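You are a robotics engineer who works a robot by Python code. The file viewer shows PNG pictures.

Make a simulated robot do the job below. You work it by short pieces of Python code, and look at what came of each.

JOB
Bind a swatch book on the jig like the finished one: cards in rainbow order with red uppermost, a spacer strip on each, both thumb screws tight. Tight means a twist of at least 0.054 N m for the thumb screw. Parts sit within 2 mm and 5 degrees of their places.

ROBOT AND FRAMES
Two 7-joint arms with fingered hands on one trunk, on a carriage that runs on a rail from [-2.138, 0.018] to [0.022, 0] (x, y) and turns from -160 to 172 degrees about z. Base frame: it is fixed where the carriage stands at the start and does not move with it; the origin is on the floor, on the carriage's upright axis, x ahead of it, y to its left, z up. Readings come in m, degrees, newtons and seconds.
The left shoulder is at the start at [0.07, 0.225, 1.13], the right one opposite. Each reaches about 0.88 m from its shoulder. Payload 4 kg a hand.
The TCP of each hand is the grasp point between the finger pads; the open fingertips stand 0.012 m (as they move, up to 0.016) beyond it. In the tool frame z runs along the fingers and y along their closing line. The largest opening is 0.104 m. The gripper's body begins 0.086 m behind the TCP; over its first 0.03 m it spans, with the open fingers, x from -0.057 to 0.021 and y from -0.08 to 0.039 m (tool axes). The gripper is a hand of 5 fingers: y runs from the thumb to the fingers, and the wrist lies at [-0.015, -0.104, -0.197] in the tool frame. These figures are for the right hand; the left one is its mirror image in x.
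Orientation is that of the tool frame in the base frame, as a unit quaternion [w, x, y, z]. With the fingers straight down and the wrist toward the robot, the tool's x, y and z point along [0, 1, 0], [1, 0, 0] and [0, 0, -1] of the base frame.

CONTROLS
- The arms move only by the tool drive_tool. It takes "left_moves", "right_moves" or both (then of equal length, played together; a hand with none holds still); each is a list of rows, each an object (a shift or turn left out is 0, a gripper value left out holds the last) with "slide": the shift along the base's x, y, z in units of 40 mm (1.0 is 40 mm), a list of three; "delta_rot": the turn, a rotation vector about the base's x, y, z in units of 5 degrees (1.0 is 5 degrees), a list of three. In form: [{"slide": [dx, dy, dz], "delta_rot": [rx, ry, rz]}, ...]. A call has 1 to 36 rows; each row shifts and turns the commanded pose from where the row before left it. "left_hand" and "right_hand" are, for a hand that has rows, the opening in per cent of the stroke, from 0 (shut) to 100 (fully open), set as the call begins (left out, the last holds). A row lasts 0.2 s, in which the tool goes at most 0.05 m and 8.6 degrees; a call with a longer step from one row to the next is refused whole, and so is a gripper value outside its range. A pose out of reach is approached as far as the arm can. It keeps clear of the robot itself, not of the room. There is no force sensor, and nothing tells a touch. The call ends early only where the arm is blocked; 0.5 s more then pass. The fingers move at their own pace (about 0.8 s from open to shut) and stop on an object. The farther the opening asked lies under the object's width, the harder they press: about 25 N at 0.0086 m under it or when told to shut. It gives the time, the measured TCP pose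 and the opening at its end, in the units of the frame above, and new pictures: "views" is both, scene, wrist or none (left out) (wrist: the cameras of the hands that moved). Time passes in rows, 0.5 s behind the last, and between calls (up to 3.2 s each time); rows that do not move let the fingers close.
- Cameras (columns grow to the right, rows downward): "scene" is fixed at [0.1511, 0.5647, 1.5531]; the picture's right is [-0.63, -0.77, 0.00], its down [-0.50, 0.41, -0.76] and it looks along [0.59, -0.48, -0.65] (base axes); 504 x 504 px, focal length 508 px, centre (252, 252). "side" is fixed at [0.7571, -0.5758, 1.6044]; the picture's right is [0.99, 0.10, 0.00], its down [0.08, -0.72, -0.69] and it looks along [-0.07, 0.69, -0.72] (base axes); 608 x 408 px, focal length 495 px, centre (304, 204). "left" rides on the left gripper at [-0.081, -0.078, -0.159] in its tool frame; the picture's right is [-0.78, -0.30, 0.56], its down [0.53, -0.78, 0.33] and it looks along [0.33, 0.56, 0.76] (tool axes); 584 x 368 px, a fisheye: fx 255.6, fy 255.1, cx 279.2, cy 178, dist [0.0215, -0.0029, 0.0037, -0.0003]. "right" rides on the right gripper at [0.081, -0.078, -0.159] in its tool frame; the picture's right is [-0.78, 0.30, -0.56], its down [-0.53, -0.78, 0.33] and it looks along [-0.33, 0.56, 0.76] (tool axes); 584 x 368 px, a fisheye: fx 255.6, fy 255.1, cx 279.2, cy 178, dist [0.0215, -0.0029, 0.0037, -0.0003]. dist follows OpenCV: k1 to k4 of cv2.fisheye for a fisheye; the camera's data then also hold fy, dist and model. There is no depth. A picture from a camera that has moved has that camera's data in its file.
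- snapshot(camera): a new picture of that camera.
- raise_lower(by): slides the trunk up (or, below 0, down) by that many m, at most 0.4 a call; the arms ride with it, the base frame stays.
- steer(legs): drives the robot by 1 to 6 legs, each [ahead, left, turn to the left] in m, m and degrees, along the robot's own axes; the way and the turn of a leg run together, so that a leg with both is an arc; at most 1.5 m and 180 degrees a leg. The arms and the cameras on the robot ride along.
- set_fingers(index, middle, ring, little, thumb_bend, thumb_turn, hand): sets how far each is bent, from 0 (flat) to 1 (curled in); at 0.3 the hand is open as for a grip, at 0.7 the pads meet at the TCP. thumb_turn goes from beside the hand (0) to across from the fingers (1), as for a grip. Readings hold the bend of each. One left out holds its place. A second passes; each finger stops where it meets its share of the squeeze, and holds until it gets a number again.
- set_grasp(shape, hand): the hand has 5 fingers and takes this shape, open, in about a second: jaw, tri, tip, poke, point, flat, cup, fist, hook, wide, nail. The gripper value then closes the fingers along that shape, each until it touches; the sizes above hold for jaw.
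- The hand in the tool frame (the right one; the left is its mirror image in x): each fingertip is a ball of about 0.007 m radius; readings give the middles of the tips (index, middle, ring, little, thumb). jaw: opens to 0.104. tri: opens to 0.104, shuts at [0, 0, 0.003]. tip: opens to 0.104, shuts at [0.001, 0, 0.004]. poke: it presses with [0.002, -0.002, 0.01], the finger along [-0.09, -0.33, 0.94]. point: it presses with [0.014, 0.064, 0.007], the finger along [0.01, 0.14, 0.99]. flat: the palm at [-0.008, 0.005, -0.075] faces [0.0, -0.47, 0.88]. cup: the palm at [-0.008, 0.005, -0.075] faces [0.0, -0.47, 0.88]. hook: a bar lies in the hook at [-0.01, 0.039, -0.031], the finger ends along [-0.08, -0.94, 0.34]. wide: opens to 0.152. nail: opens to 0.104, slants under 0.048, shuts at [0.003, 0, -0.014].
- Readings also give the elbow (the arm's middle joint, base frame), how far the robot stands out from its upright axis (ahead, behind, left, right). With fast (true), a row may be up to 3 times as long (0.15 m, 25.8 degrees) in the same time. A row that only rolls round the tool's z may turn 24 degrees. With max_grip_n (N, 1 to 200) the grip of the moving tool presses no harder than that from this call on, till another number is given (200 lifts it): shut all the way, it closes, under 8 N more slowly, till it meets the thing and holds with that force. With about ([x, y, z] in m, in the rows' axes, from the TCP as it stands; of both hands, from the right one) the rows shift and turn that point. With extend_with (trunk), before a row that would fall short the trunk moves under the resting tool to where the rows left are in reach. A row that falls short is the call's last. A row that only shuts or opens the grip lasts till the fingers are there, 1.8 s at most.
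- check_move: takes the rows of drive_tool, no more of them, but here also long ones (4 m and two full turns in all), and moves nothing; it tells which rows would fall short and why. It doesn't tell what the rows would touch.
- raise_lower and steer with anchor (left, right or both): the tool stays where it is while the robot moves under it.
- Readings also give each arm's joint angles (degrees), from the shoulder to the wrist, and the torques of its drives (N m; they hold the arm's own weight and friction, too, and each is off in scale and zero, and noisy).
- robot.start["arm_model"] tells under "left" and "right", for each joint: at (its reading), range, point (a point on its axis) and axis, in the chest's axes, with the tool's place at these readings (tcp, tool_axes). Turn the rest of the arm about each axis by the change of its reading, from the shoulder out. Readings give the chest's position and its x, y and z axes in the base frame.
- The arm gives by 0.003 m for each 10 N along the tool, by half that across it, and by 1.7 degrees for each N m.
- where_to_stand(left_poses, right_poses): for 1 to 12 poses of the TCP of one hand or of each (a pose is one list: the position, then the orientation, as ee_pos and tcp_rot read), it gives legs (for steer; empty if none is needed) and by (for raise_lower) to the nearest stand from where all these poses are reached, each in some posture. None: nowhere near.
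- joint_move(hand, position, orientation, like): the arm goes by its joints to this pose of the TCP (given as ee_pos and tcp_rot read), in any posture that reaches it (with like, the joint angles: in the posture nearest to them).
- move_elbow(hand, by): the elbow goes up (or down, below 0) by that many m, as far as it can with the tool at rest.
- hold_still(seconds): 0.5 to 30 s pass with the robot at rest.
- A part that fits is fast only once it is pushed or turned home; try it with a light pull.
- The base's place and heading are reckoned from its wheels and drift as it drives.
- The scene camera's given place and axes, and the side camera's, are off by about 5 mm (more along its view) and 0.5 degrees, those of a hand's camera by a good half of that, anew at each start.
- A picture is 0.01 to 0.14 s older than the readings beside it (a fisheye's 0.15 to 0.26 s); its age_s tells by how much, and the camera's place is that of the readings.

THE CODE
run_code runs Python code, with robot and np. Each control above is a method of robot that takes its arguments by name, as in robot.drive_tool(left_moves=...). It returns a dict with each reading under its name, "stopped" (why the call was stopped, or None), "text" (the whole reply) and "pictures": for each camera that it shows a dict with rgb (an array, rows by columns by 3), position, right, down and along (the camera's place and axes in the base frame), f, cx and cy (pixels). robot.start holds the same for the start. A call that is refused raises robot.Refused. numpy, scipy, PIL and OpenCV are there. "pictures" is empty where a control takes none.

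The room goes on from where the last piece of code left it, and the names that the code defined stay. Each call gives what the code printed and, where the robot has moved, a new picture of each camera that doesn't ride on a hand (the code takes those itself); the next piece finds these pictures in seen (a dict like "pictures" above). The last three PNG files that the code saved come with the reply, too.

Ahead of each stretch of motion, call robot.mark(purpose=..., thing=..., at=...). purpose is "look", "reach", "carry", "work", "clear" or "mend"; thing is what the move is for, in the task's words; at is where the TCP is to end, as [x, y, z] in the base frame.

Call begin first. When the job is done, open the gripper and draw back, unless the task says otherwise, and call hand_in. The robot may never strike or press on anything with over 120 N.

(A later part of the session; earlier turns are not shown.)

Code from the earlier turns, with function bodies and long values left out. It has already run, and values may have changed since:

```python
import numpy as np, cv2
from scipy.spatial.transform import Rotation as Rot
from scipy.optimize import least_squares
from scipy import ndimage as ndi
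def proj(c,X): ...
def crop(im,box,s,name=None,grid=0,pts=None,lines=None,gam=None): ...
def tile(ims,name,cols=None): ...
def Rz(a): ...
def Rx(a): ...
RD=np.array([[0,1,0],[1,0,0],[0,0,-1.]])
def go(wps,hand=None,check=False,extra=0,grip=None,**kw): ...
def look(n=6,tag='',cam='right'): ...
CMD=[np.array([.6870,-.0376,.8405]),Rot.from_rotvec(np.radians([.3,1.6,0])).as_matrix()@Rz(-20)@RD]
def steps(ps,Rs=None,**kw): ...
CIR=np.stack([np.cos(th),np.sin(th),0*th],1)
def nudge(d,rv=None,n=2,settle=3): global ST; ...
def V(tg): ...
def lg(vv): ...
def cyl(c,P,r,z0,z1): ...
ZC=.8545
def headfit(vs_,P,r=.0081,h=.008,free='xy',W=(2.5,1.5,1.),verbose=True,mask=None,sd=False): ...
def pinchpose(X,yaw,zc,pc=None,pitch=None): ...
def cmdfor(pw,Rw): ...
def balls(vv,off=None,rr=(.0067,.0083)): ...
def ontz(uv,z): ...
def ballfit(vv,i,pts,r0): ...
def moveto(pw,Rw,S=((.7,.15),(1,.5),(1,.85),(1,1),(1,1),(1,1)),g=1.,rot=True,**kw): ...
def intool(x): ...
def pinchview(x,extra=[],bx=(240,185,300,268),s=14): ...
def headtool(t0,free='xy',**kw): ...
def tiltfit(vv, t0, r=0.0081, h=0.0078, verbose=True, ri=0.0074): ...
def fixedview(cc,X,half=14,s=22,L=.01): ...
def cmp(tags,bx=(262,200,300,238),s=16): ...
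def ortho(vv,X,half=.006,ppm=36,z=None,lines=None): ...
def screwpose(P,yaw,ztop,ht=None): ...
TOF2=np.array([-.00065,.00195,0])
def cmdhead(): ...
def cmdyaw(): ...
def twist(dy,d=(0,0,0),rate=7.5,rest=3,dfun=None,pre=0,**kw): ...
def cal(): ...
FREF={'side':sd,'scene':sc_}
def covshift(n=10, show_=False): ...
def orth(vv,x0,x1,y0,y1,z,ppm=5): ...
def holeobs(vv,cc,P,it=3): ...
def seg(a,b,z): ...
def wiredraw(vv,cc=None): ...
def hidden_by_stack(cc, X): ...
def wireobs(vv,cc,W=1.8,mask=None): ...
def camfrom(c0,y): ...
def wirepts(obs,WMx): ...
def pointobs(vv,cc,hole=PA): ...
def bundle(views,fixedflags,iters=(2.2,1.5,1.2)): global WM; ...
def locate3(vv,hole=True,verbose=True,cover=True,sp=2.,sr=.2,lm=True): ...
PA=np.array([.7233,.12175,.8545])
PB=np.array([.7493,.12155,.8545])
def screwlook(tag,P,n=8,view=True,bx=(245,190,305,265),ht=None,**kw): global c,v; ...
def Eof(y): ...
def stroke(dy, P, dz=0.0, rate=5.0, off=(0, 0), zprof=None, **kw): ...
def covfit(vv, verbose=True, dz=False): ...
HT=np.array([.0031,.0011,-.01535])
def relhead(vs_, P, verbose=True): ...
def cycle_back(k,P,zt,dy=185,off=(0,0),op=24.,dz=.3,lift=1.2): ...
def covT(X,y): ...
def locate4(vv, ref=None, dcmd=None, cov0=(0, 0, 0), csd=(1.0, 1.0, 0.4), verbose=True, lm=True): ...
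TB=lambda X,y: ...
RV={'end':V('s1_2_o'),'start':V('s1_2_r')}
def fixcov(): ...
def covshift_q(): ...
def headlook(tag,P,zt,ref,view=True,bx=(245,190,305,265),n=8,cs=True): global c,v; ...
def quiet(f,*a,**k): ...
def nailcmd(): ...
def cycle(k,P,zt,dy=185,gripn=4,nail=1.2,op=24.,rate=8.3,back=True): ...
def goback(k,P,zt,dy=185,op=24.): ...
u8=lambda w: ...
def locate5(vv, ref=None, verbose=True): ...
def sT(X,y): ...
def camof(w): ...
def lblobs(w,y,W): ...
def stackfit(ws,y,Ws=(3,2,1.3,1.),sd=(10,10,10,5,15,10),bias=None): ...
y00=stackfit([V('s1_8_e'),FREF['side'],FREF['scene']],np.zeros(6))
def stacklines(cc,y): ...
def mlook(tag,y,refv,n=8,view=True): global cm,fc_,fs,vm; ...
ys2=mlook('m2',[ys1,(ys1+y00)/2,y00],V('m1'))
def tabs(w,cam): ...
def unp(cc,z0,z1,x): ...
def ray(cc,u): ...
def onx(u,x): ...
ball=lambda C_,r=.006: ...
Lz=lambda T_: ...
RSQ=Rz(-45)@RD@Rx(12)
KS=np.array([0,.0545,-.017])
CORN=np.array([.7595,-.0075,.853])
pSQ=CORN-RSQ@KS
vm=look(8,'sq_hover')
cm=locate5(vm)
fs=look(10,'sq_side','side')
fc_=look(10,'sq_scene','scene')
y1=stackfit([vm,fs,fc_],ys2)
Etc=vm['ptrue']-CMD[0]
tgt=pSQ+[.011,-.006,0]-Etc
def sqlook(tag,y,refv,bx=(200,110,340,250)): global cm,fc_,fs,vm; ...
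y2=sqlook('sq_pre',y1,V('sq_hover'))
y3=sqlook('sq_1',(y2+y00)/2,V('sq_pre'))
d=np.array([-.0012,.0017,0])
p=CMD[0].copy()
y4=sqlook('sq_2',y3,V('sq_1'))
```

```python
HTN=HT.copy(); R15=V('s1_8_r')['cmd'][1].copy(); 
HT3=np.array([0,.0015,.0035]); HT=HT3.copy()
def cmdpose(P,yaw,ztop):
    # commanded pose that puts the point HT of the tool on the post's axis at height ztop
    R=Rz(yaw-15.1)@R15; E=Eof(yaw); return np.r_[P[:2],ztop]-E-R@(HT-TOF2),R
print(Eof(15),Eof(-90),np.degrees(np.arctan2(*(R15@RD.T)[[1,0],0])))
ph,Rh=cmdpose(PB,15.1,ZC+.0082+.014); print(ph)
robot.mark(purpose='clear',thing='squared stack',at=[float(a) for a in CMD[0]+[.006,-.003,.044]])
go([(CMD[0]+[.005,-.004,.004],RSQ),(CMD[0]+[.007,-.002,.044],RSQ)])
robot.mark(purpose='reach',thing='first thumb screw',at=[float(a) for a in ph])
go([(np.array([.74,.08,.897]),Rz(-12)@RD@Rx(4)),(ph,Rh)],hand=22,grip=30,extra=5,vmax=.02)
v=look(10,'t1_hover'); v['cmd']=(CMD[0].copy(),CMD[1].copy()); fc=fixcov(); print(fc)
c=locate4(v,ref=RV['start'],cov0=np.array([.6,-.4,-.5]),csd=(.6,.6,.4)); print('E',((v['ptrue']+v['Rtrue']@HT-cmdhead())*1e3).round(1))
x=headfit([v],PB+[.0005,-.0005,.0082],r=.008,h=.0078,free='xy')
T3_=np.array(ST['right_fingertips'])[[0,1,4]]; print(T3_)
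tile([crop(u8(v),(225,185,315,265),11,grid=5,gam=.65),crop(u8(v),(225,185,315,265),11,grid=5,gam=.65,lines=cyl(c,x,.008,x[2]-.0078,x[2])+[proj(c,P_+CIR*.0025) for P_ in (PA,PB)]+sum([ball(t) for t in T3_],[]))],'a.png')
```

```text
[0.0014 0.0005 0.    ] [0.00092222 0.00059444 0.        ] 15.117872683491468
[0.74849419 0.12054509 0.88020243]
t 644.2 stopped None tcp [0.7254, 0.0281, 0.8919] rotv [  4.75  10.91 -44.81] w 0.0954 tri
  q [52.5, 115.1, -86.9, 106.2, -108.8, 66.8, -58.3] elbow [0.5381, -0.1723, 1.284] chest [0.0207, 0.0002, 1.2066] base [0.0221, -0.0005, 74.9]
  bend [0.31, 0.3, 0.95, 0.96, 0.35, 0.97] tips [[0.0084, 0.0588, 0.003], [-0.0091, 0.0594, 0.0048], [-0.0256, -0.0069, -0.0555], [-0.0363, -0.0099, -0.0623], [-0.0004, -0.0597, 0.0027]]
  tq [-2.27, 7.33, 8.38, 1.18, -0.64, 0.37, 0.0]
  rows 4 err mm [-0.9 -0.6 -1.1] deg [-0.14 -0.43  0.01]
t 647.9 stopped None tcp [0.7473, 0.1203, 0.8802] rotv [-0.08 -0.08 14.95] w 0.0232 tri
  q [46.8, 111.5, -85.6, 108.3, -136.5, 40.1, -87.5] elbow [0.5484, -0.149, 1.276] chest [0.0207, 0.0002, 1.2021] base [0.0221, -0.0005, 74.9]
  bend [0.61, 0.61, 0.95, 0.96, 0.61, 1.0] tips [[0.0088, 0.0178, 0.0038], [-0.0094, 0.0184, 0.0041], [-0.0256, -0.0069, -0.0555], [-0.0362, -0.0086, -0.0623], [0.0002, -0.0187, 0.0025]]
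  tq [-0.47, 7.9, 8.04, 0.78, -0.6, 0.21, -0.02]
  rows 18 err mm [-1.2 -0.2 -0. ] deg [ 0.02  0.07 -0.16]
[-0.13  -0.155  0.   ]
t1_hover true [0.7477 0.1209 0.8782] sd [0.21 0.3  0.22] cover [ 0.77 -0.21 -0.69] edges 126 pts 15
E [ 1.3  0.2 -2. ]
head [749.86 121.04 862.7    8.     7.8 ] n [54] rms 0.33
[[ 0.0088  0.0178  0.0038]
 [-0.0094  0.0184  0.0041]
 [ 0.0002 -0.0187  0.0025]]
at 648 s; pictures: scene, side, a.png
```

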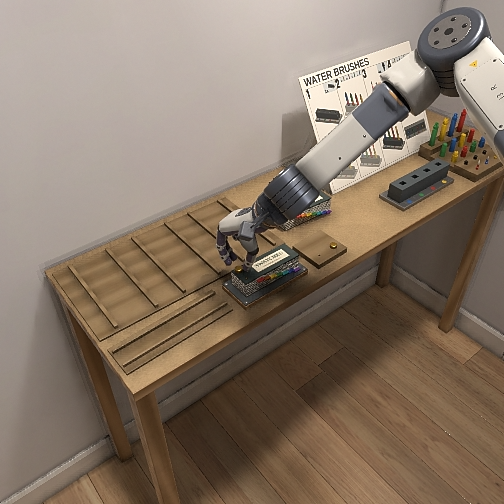

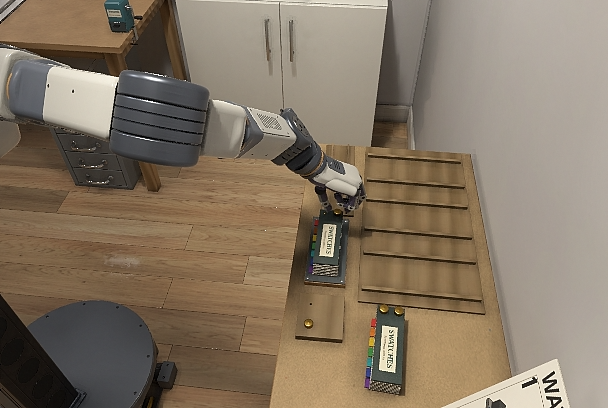

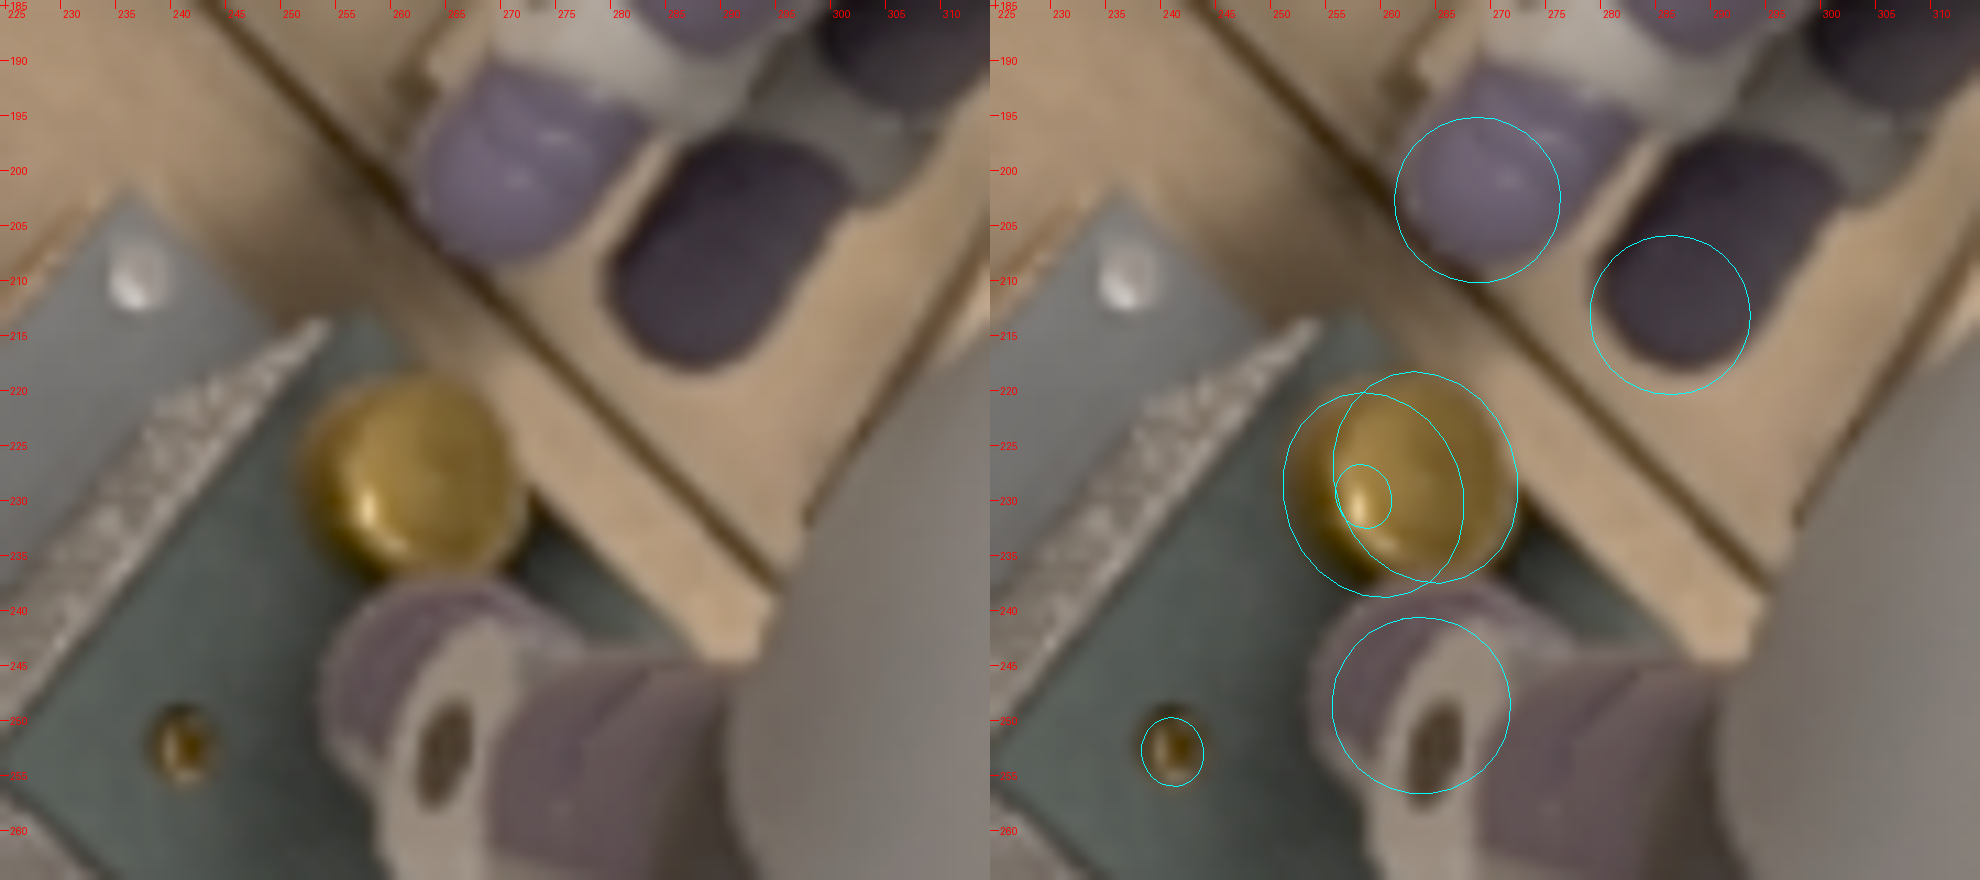

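```python
vh1=v
p=CMD[0].copy(); d=np.array([.0003,0,-.0122]); quiet(steps,[p+d*s for s in (.25,.55,.8,.95,1,1,1)])
def trilook(tag,P,ref,zt=8.2,view=True,bx=(240,190,305,265),n=8,cov0=None):
    global v,c
    v=look(n,tag); v['cmd']=(CMD[0].copy(),CMD[1].copy()); fc=fixcov()
    c=locate4(v,ref=ref,cov0=(ref['cov'][:3] if cov0 is None else cov0),csd=(.7,.7,.5),verbose=False)
    E=(v['ptrue']+v['Rtrue']@HT-cmdhead())*1e3; T_=np.array(ST['right_fingertips'])[[0,1,4]]; v['T3']=T_
    try:
        x=headfit([v],P+[0,0,zt/1e3],r=.008,h=.0078,free='xy',verbose=False); v['head']=x[:3]; t=v['Rtrue'].T@(x[:3]-v['ptrue'])
    except Exception as e: x=np.r_[P+[0,0,zt/1e3],.008,.0078]; t=np.zeros(3)
    print(tag,'yaw %.1f'%cmdyaw(),'tcp over cover %.2f'%((v['ptrue'][2]-ZC)*1e3),'E',E.round(1),'w',ST['right_width'],'head in tool',(t*1e3).round(1),'head-post',((x[:3]-P)*1e3).round(2),'cover',v['cov'][:3].round(2),'fixed',None if fc is None else fc[:2].round(2)); print('   tips',(T_*1e3).round(1).tolist(),'tq',ST['right_joint torques'])
    if view: tile([crop(u8(v),bx,14,grid=5,gam=.6),crop(u8(v),bx,14,grid=5,gam=.6,lines=cyl(c,x,.008,x[2]-.0078,x[2]))],'a.png')
    return x
x=trilook('t1_down',PB,vh1)
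for w in (V('sq_2'),V('sq_hover')): print(proj(w['pnp'],PB[None]))
w=V('sq_2'); x2=headfit([w,vh1,v],x[:3],r=.008,h=.0078,free='xyz',W=(3,2,1.2,1)); print(((x2[:3]-PB)*1e3).round(2))
w=V('m2'); w['cov']=np.array([ys2[0]+41.5*np.radians(ys2[4]),ys2[1]-41.5*np.radians(ys2[3]),ys2[5],0]); print(relhead([w,vh1,v],PB),relhead([w,v],PB))
```

```text
t1_down yaw 15.1 tcp over cover 12.40 E [ 1.4  0.3 -1.1] w 0.0232 head in tool [-0.4  1.3  4.2] head-post [ 0.17 -0.68  8.2 ] cover [ 0.67 -0.06 -0.74] fixed [-0.14 -0.14]
   tips [[8.8, 17.8, 3.8], [-9.4, 18.4, 4.1], [0.2, -18.7, 2.5]] tq [0.32, 8.03, 8.26, 0.78, -0.72, 0.15, -0.03]
[[142.59347138 219.7270514 ]]
[[142.58246288 235.45218075]]
head [748.54 121.6  864.73   8.     7.8 ] n [4, 53, 53] rms 0.41
[-0.76  0.05 10.23]
[-0.52239965 -0.08261616  8.7191342 ] [-0.54446373 -0.13724875  8.72084957]
at 650 s; pictures: scene, side, a.png
```

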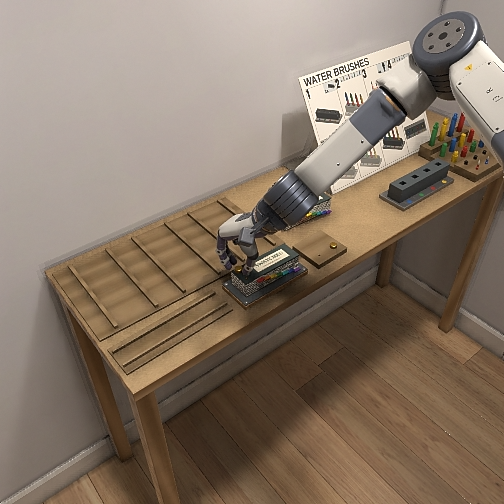

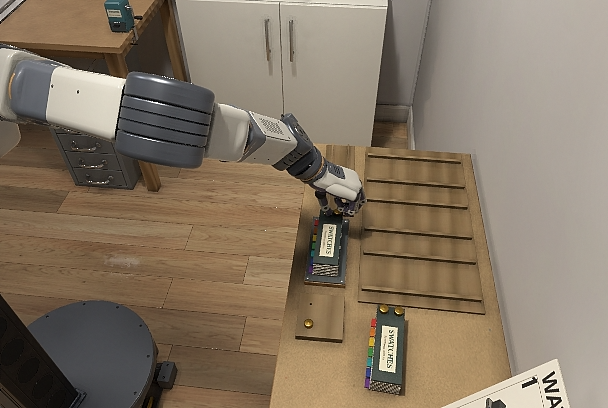

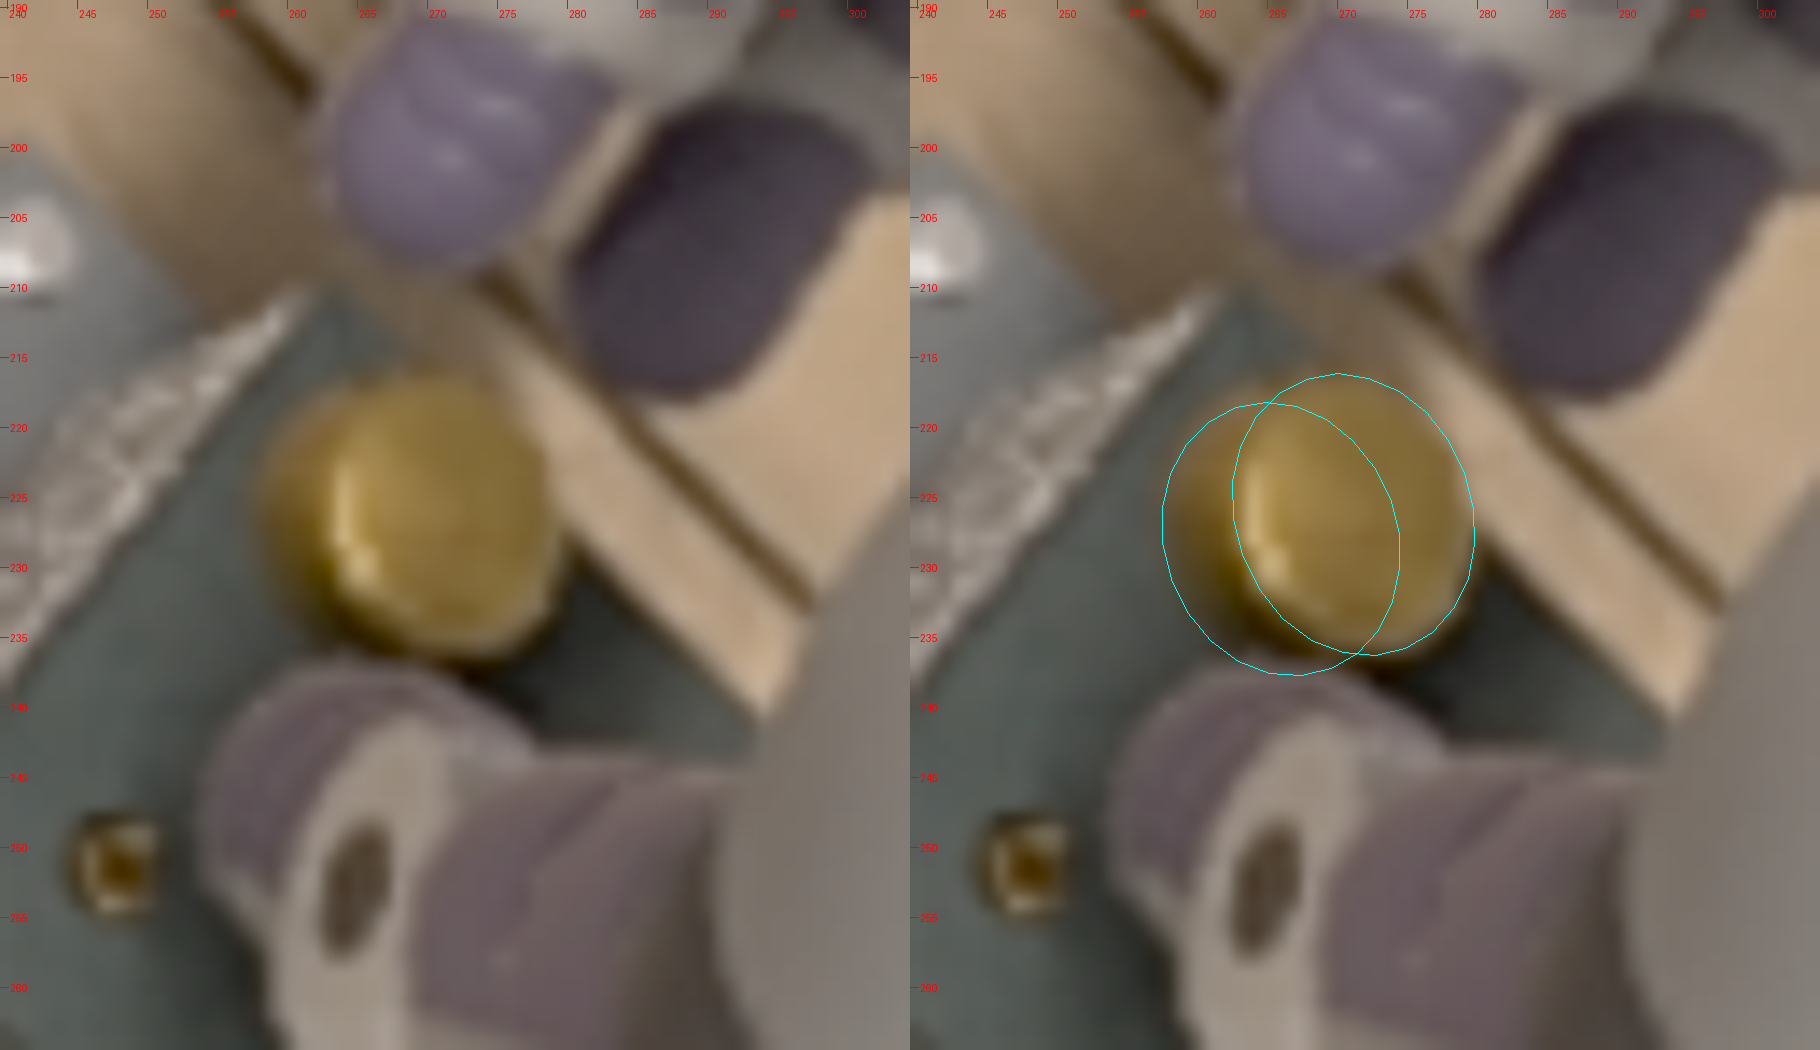

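```python
robot.mark(purpose='work',thing='first thumb screw',at=[float(a) for a in CMD[0]])
vd=v; p=CMD[0].copy(); d=np.array([0,-.0002,-.0012]); quiet(steps,[p+d]*7,right_hand=3.,max_grip_n=14)
x=trilook('t1_grip',PB,vd); print(ST['right_bend'])
```

```text
t1_grip yaw 15.1 tcp over cover 10.91 E [ 1.2  0.6 -1.4] w 0.006 head in tool [-0.8  1.4  2.7] head-post [ 0.24 -0.93  8.2 ] cover [-0.23 -0.61 -2.3 ] fixed [ 1.88 -0.83]
   tips [[9.3, 8.2, 3.5], [-9.3, 8.9, 3.6], [0.0, -12.4, 2.9]] tq [-0.02, 7.48, 7.85, 0.72, -0.58, 0.27, -0.09]
[0.69, 0.69, 1.0, 1.0, 0.66, 1.0]
at 652 s; pictures: scene, side, a.png
```

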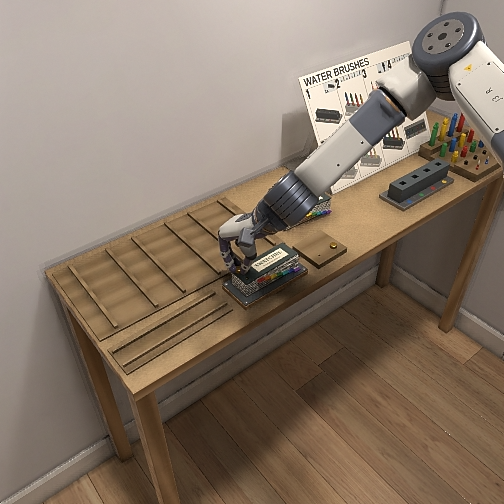

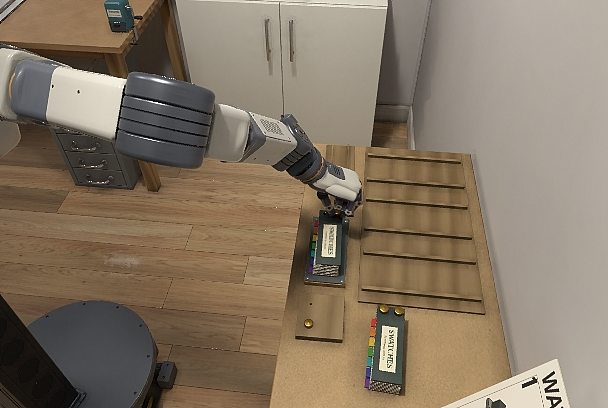

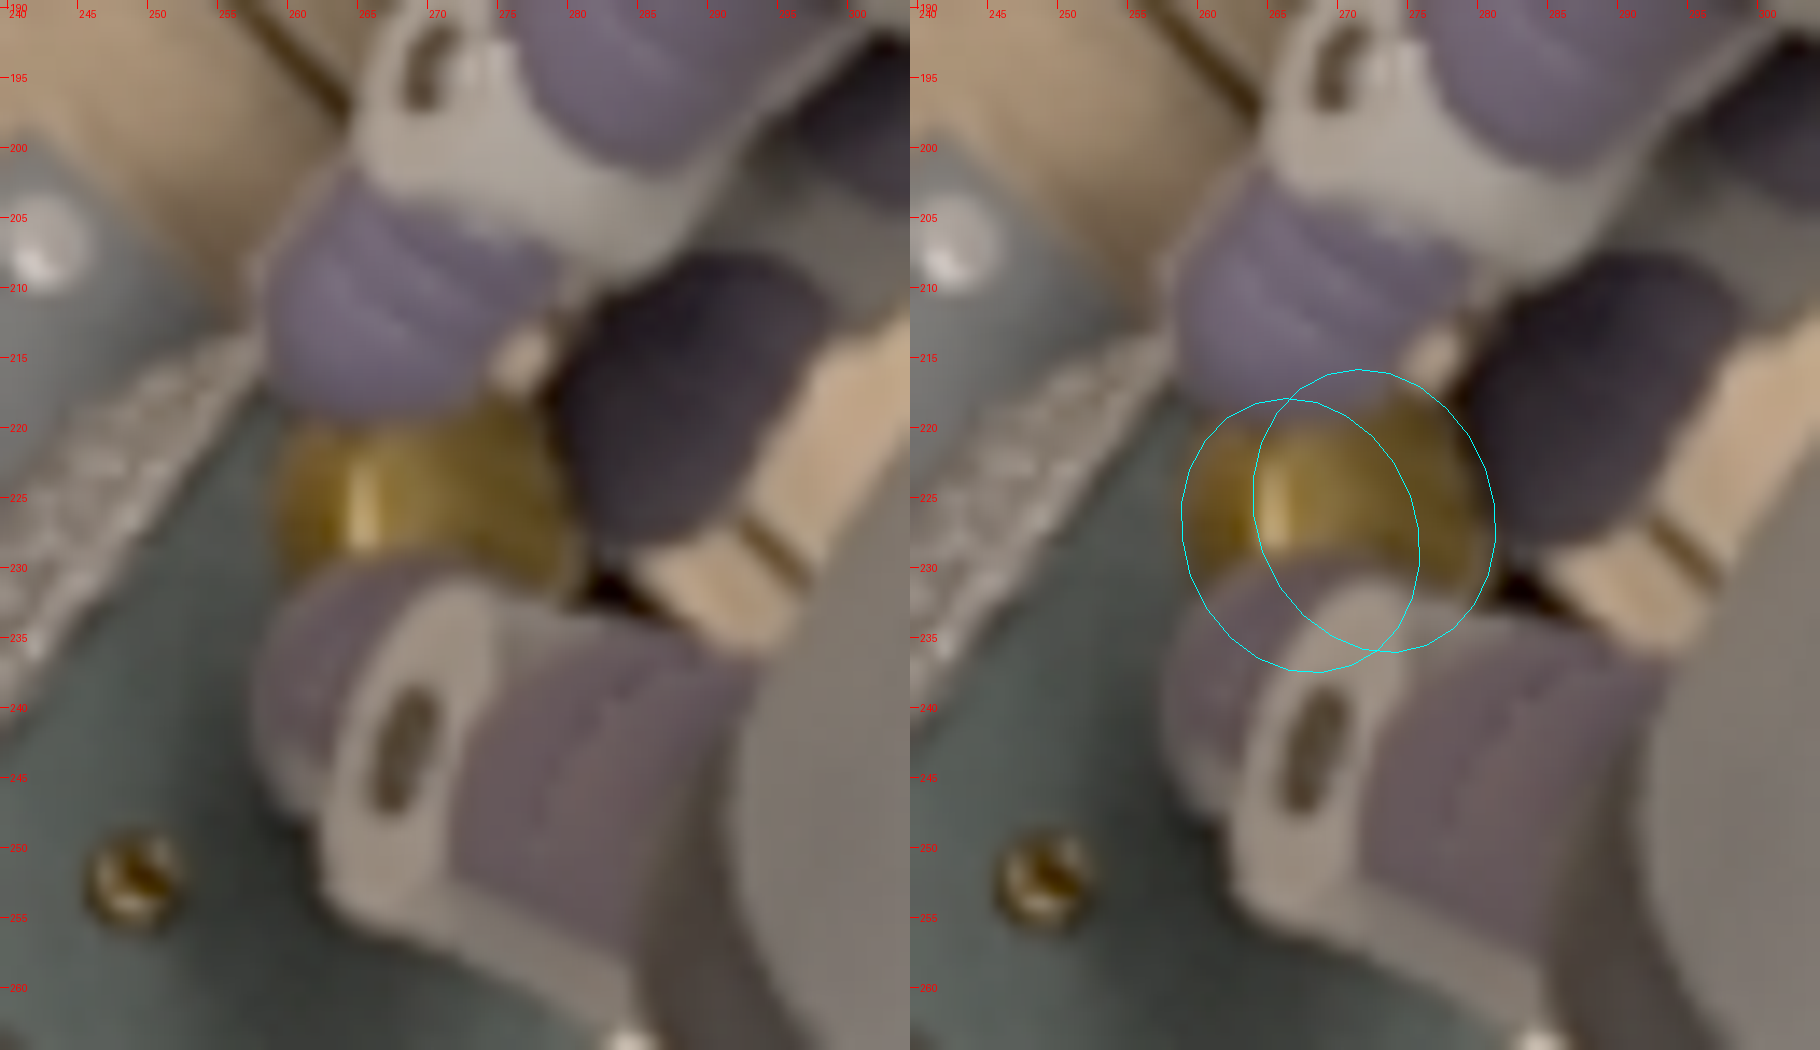

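```python
cm=locate5(v,ref=vd); print(v['res']); fs=look(10,'','side'); fc_=look(10,'','scene')
y5=stackfit([v,fs,fc_],y4,sd=(5,5,5,3,5,5)); print((y5-y00).round(2)); covshift()
tile([crop(u8(v),(215,190,375,345),6,grid=10,gam=.7,lines=stacklines(cm,y00)[:3]),crop(u8(vd),(215,190,375,345),6,grid=10,gam=.7,lines=stacklines(vd['pnp'],y00)[:3])],'a.png')
tile([crop(u8(fs),(295,190,365,295),8,grid=10,lines=stacklines(fs,y00)[:3]),crop(u8(fc_),(212,230,318,315),10,grid=10,gam=.7)],'b.png')
```

```text
t1_grip true [0.7479 0.1211 0.8655] sd [0.2  0.29 0.27] cover [0. 0. 0.] edges 83 pts 15
{'r3L': -0.11, 'jF': 0.0, 's2N': 0.03, 's1N': 0.04, 'r4E': -0.5, 's1F': -0.04, 'r3E': 0.07, 's2F': -0.08}
stack [ 1.55 -2.03 -1.89 -0.36 -0.96  1.62] sd [0.66 0.27 0.53 0.34 0.75 0.26] [15, 42, 42] rms 0.43
[ 1.17 -1.51 -1.11 -0.17 -1.04  1.58]
side [([1.19, -1.16], 0.91), ([2.0, -0.8], 0.91), None]
scene [([0.77, -0.74], 0.87), ([1.76, -0.86], 0.94), ([2.76, -0.76], 0.96)]
at 652 s; pictures: a.png
```

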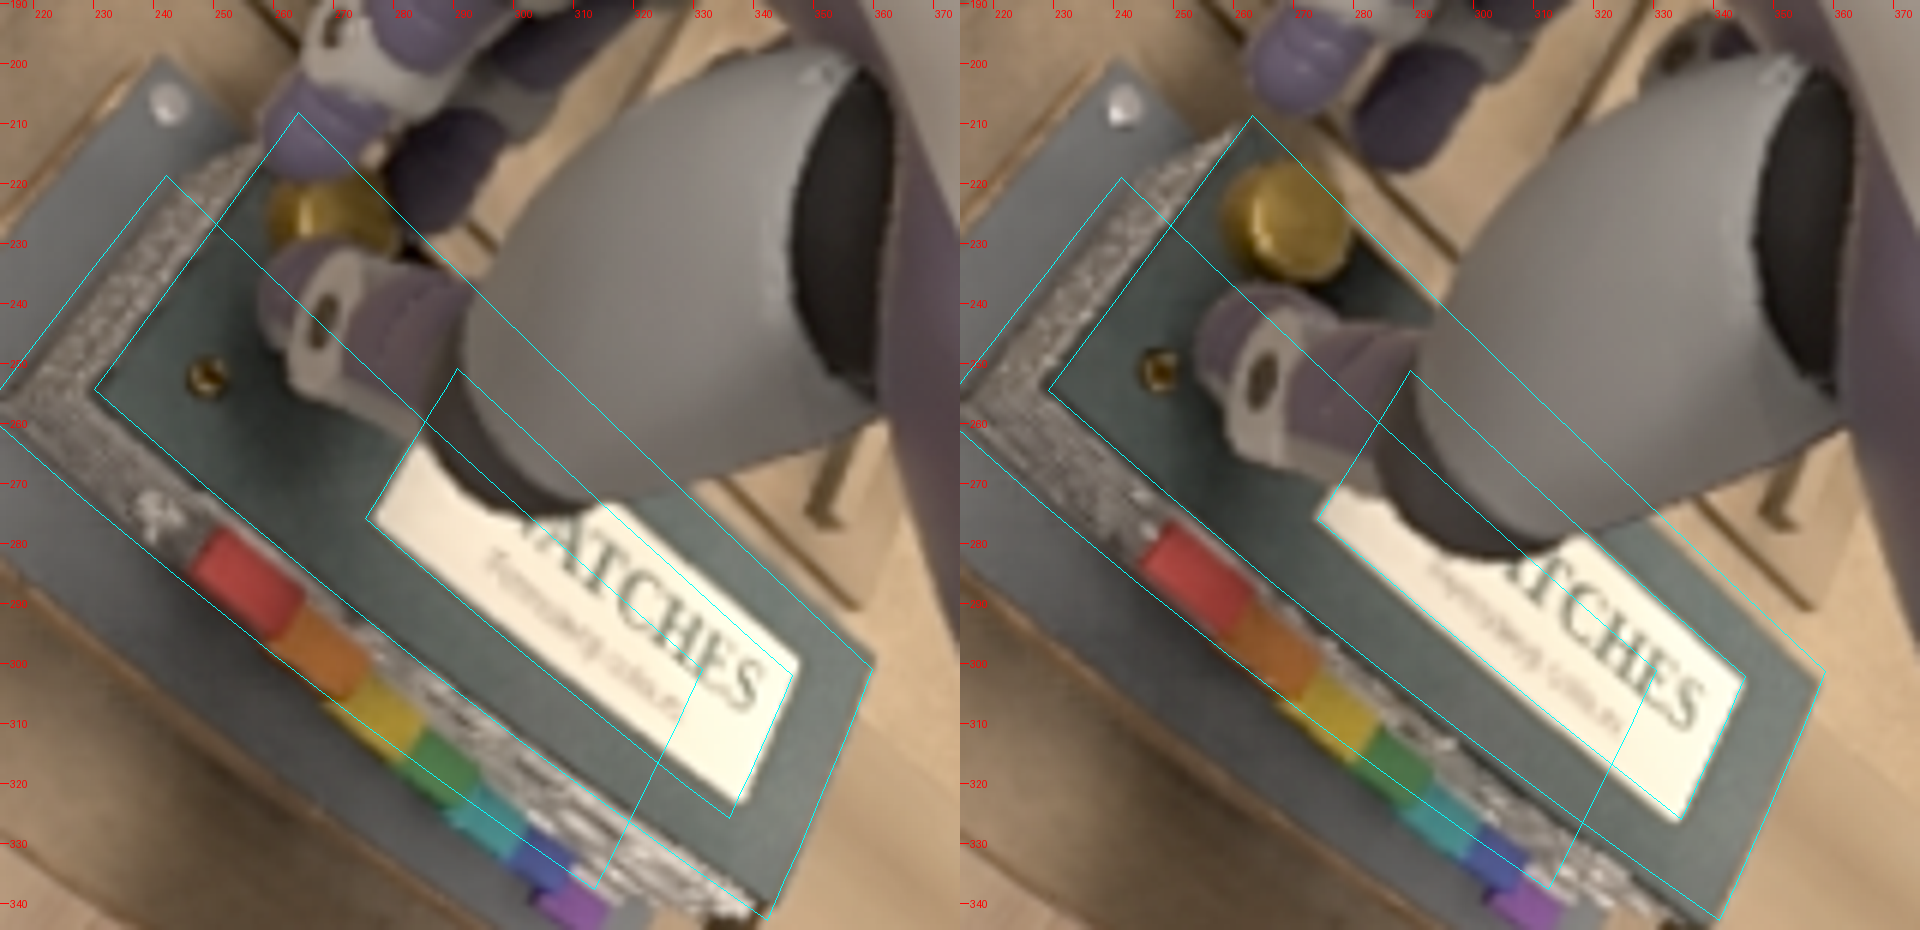

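```python
def tstate(tag,P,ref,y,view=True,bx=(240,190,305,265)):
    global v,c,fs,fc_
    v=look(10,tag); v['cmd']=(CMD[0].copy(),CMD[1].copy()); c=locate5(v,ref=ref,verbose=False); fs=look(8,'','side'); fc_=look(8,'','scene')
    y1=quiet(stackfit,[v,fs,fc_],y,sd=(3,3,1,.5,1,3)); dy=y1-y00; top=(sT(P,y1)-sT(P,y00))*1e3
    E=(v['ptrue']+v['Rtrue']@HT-cmdhead())*1e3; T_=np.array(ST['right_fingertips'])[[0,1,4]]; M=v['Rtrue']@CMD[1].T
    print(tag,'yaw %.1f'%cmdyaw(),'tcp over cover %.2f'%((v['ptrue'][2]-ZC)*1e3),'E',E.round(1),'rot',np.degrees(Rot.from_matrix(M).as_rotvec()).round(2),'w',ST['right_width'],'| cover at post',top.round(1),'tilt,yaw',dy[3:].round(2)); print('   tips',(T_*1e3).round(1).tolist(),'tq',ST['right_joint torques'])
    if view: tile([crop(u8(ref),bx,14,grid=5,gam=.6),crop(u8(v),bx,14,grid=5,gam=.6)],'a.png')
    return y1
vg=v
quiet(steps,[CMD[0]]*2,right_hand=0.,max_grip_n=14); quiet(twist,-5,rate=2.5)
y6=tstate('t1_a',PB,vg,y5)
```

```text
Traceback (most recent call last):
  File "code383", line 11, in <module>
    y6=tstate('t1_a',PB,vg,y5)
  File "code383", line 4, in tstate
    y1=quiet(stackfit,[v,fs,fc_],y,sd=(3,3,1,.5,1,3)); dy=y1-y00; top=(sT(P,y1)-sT(P,y00))*1e3
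  File "code355", line 24, in quiet
    assert not r['stopped'],r['text'][:300]
               ~^^^^^^^^^^^
IndexError: only integers, slices (`:`), ellipsis (`...`), numpy.newaxis (`None`) and integer or boolean arrays are valid indices
at 654 s; pictures: scene, side
```

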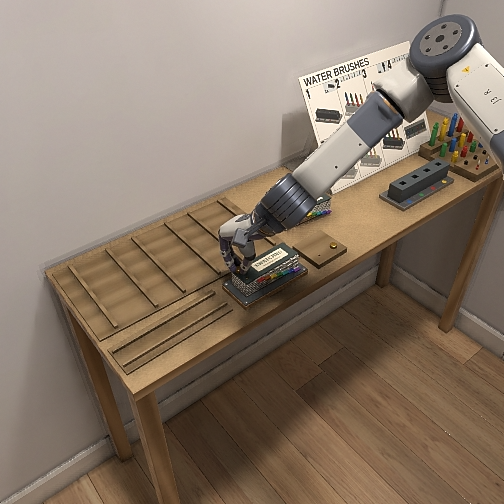

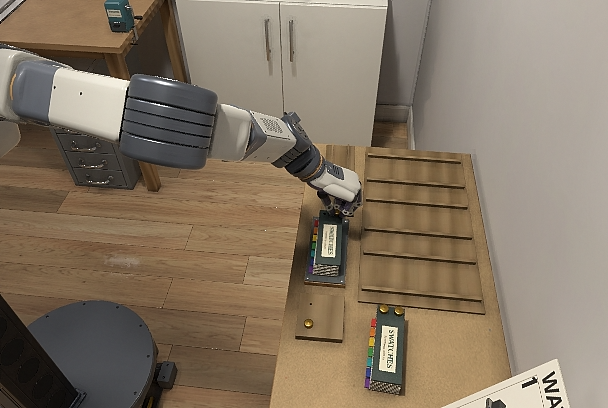

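```python
import io,contextlib
def hush(f,*a,**k):
    with contextlib.redirect_stdout(io.StringIO()): return f(*a,**k)
def tstate(tag,P,ref,y,view=True,bx=(240,190,305,265)):
    global v,c,fs,fc_
    v=look(10,tag); v['cmd']=(CMD[0].copy(),CMD[1].copy()); c=locate5(v,ref=ref,verbose=False); fs=look(8,'','side'); fc_=look(8,'','scene')
    y1=hush(stackfit,[v,fs,fc_],y,Ws=(4,3,2,1.3,1),sd=(3,3,1,.5,1,3)); dy=y1-y00; top=(sT(P,y1)-sT(P,y00))*1e3
    E=(v['ptrue']+v['Rtrue']@HT-cmdhead())*1e3; T_=np.array(ST['right_fingertips'])[[0,1,4]]; M=v['Rtrue']@CMD[1].T
    print(tag,'yaw %.1f'%cmdyaw(),'tcp over cover %.2f'%((v['ptrue'][2]-ZC)*1e3),'E',E.round(1),'rot',np.degrees(Rot.from_matrix(M).as_rotvec()).round(2),'w',ST['right_width'],'| cover at post',top.round(1),'tilt,yaw',dy[3:].round(2)); print('   tips',(T_*1e3).round(1).tolist(),'tq',ST['right_joint torques'])
    if view: tile([crop(u8(ref),bx,14,grid=5,gam=.6),crop(u8(v),bx,14,grid=5,gam=.6)],'a.png')
    return y1
y6=tstate('t1_a',PB,vg,y5); covshift()
tile([crop(u8(fs),(295,190,365,295),8,grid=10,lines=stacklines(fs,y00)[:3]),crop(u8(fc_),(212,230,318,315),10,grid=10,gam=.7)],'b.png')
```

```text
t1_a yaw 10.1 tcp over cover 11.01 E [ 1.2  0.5 -1.3] rot [0.1  0.23 0.17] w 0.0047 | cover at post [ 0.7 -1.1 -0.6] tilt,yaw [-0.2  -1.14  1.3 ]
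   tips [[9.0, 6.1, 4.4], [-9.3, 8.9, 3.6], [0.0, -12.4, 2.9]] tq [-0.15, 7.37, 7.77, 0.85, -0.61, 0.24, -0.09]
side [([1.22, -1.25], 0.9), ([1.99, -0.64], 0.92), None]
scene [([1.13, -1.29], 0.89), ([2.14, -1.61], 0.96), ([2.96, -1.2], 0.96)]
at 654 s; pictures: a.png
```

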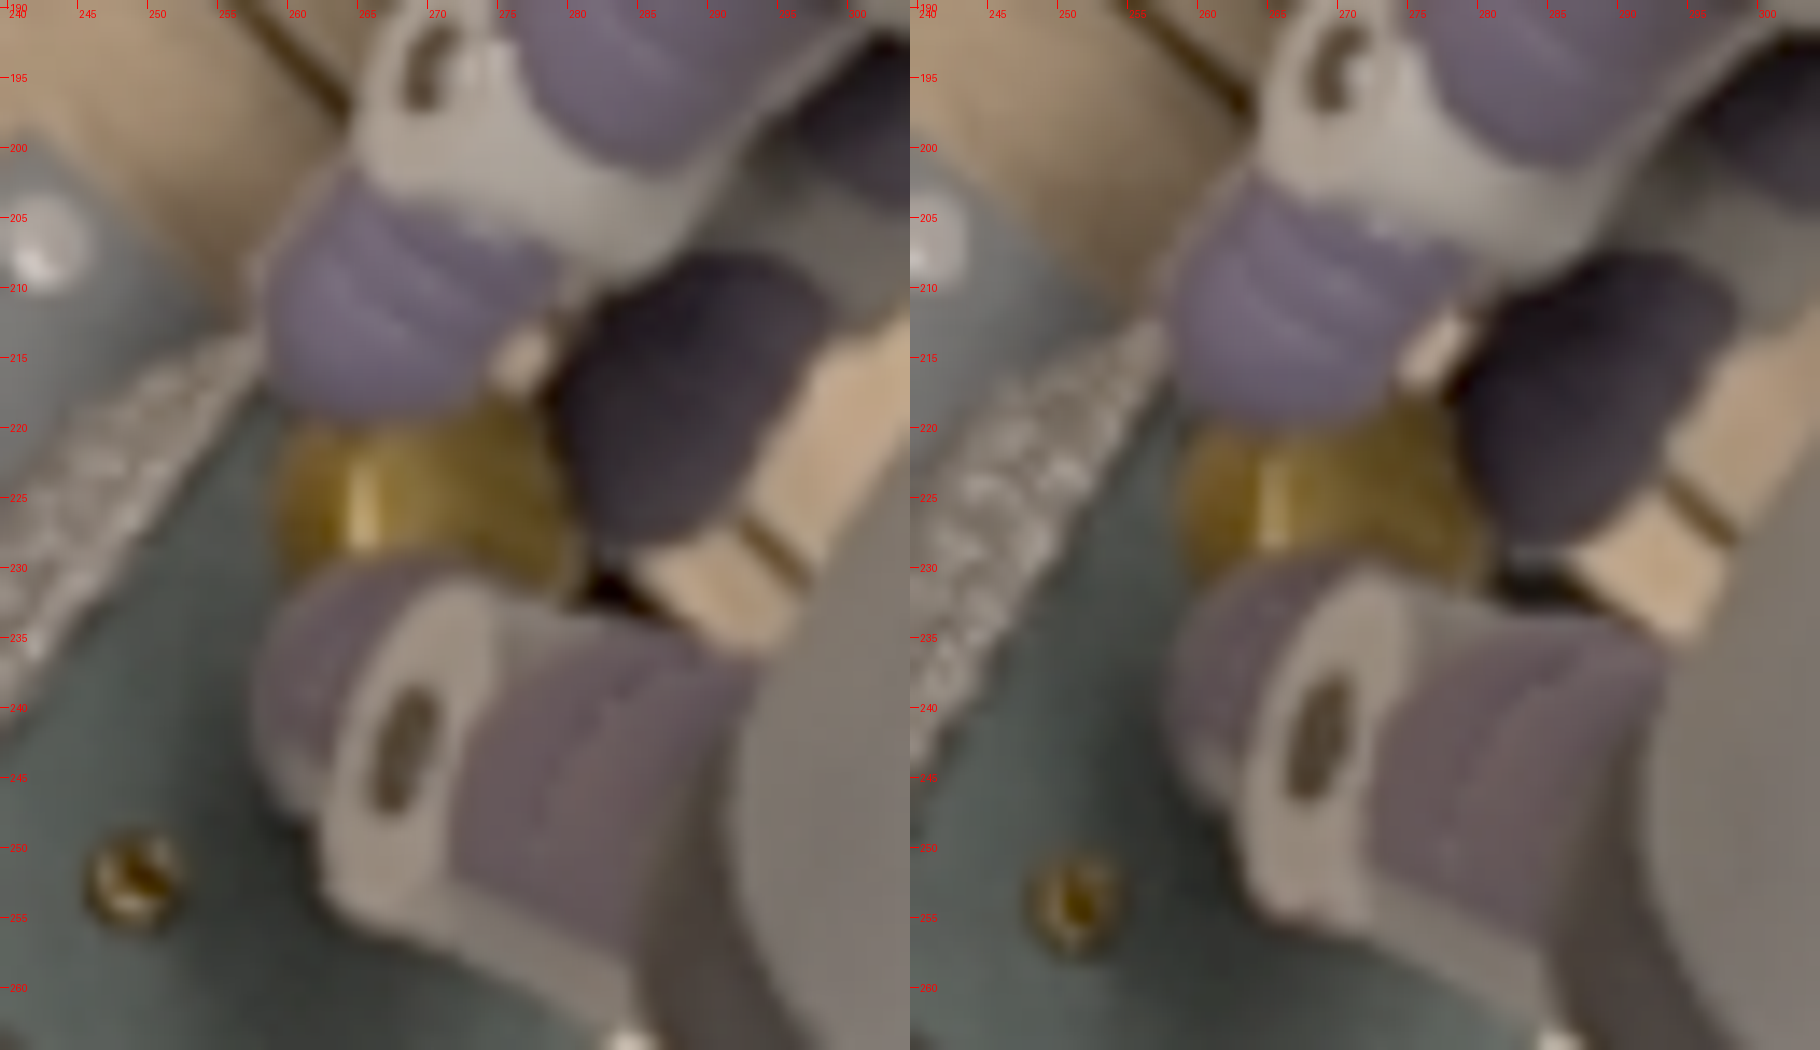

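```python
FP3={'thumb eye':(263,235,275,252),'thumb tip':(256,229,266,250),'index':(262,196,282,212),'middle':(280,207,297,227)}
def fshift(a,b,patches=FP3):
    hp_=lambda a:(lambda g:cv2.GaussianBlur(g,(0,0),.5)-cv2.GaussianBlur(g,(0,0),2.5))(np.log(a.mean(2)+10).astype(np.float32))
    Ga,Gb=hp_(a['f32']),hp_(b['f32']); out={}
    for k,(x0,y0,x1,y1) in patches.items():
        yy,xx=np.mgrid[y0:y1,x0:x1]; ta=Ga[yy,xx].ravel(); ta=(ta-ta.mean())/ta.std()
        def f(t):
            s=ndi.map_coordinates(Gb,[yy.ravel()+t[1],xx.ravel()+t[0]],order=3); return (s-s.mean())/s.std()-ta
        best=min(([np.sum(f([i,j])**2),i,j] for i in range(-4,5) for j in range(-5,6))); o=least_squares(f,[best[1]+.01,best[2]+.01],loss='soft_l1',f_scale=.5)
        out[k]=(o.x.round(2).tolist(),round(1-np.mean(o.fun**2)/2,2))
    print('   finger shift px',out); return out
fshift(vg,v); va=v
OFF=(0,.4)
quiet(stroke,-25,PB,rate=5,off=OFF); y7=tstate('t1_b',PB,va,y6); fshift(va,v)
```

```text
finger shift px {'thumb eye': ([0.47, -0.85], 0.98), 'thumb tip': ([0.43, -0.45], 0.97), 'index': ([-0.34, 0.02], 0.98), 'middle': ([-0.36, -0.13], 0.87)}
t1_b yaw -14.9 tcp over cover 13.34 E [1.2 0.4 1. ] rot [ 0.41 -0.22  0.48] w 0.0028 | cover at post [-0.4 -0.7 -0.4] tilt,yaw [-0.08 -1.22  1.69]
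   tips [[6.9, 4.3, 3.9], [-9.3, 8.9, 3.6], [-0.3, -11.6, 2.8]] tq [-0.04, 6.13, 5.57, 2.16, -0.2, 0.34, 0.01]
   finger shift px {'thumb eye': ([0.86, -1.19], 0.98), 'thumb tip': ([1.02, -0.57], 0.75), 'index': ([-0.21, 3.29], 0.62), 'middle': ([-1.56, 3.32], 0.51)}
at 656 s; pictures: scene, side, a.png
```

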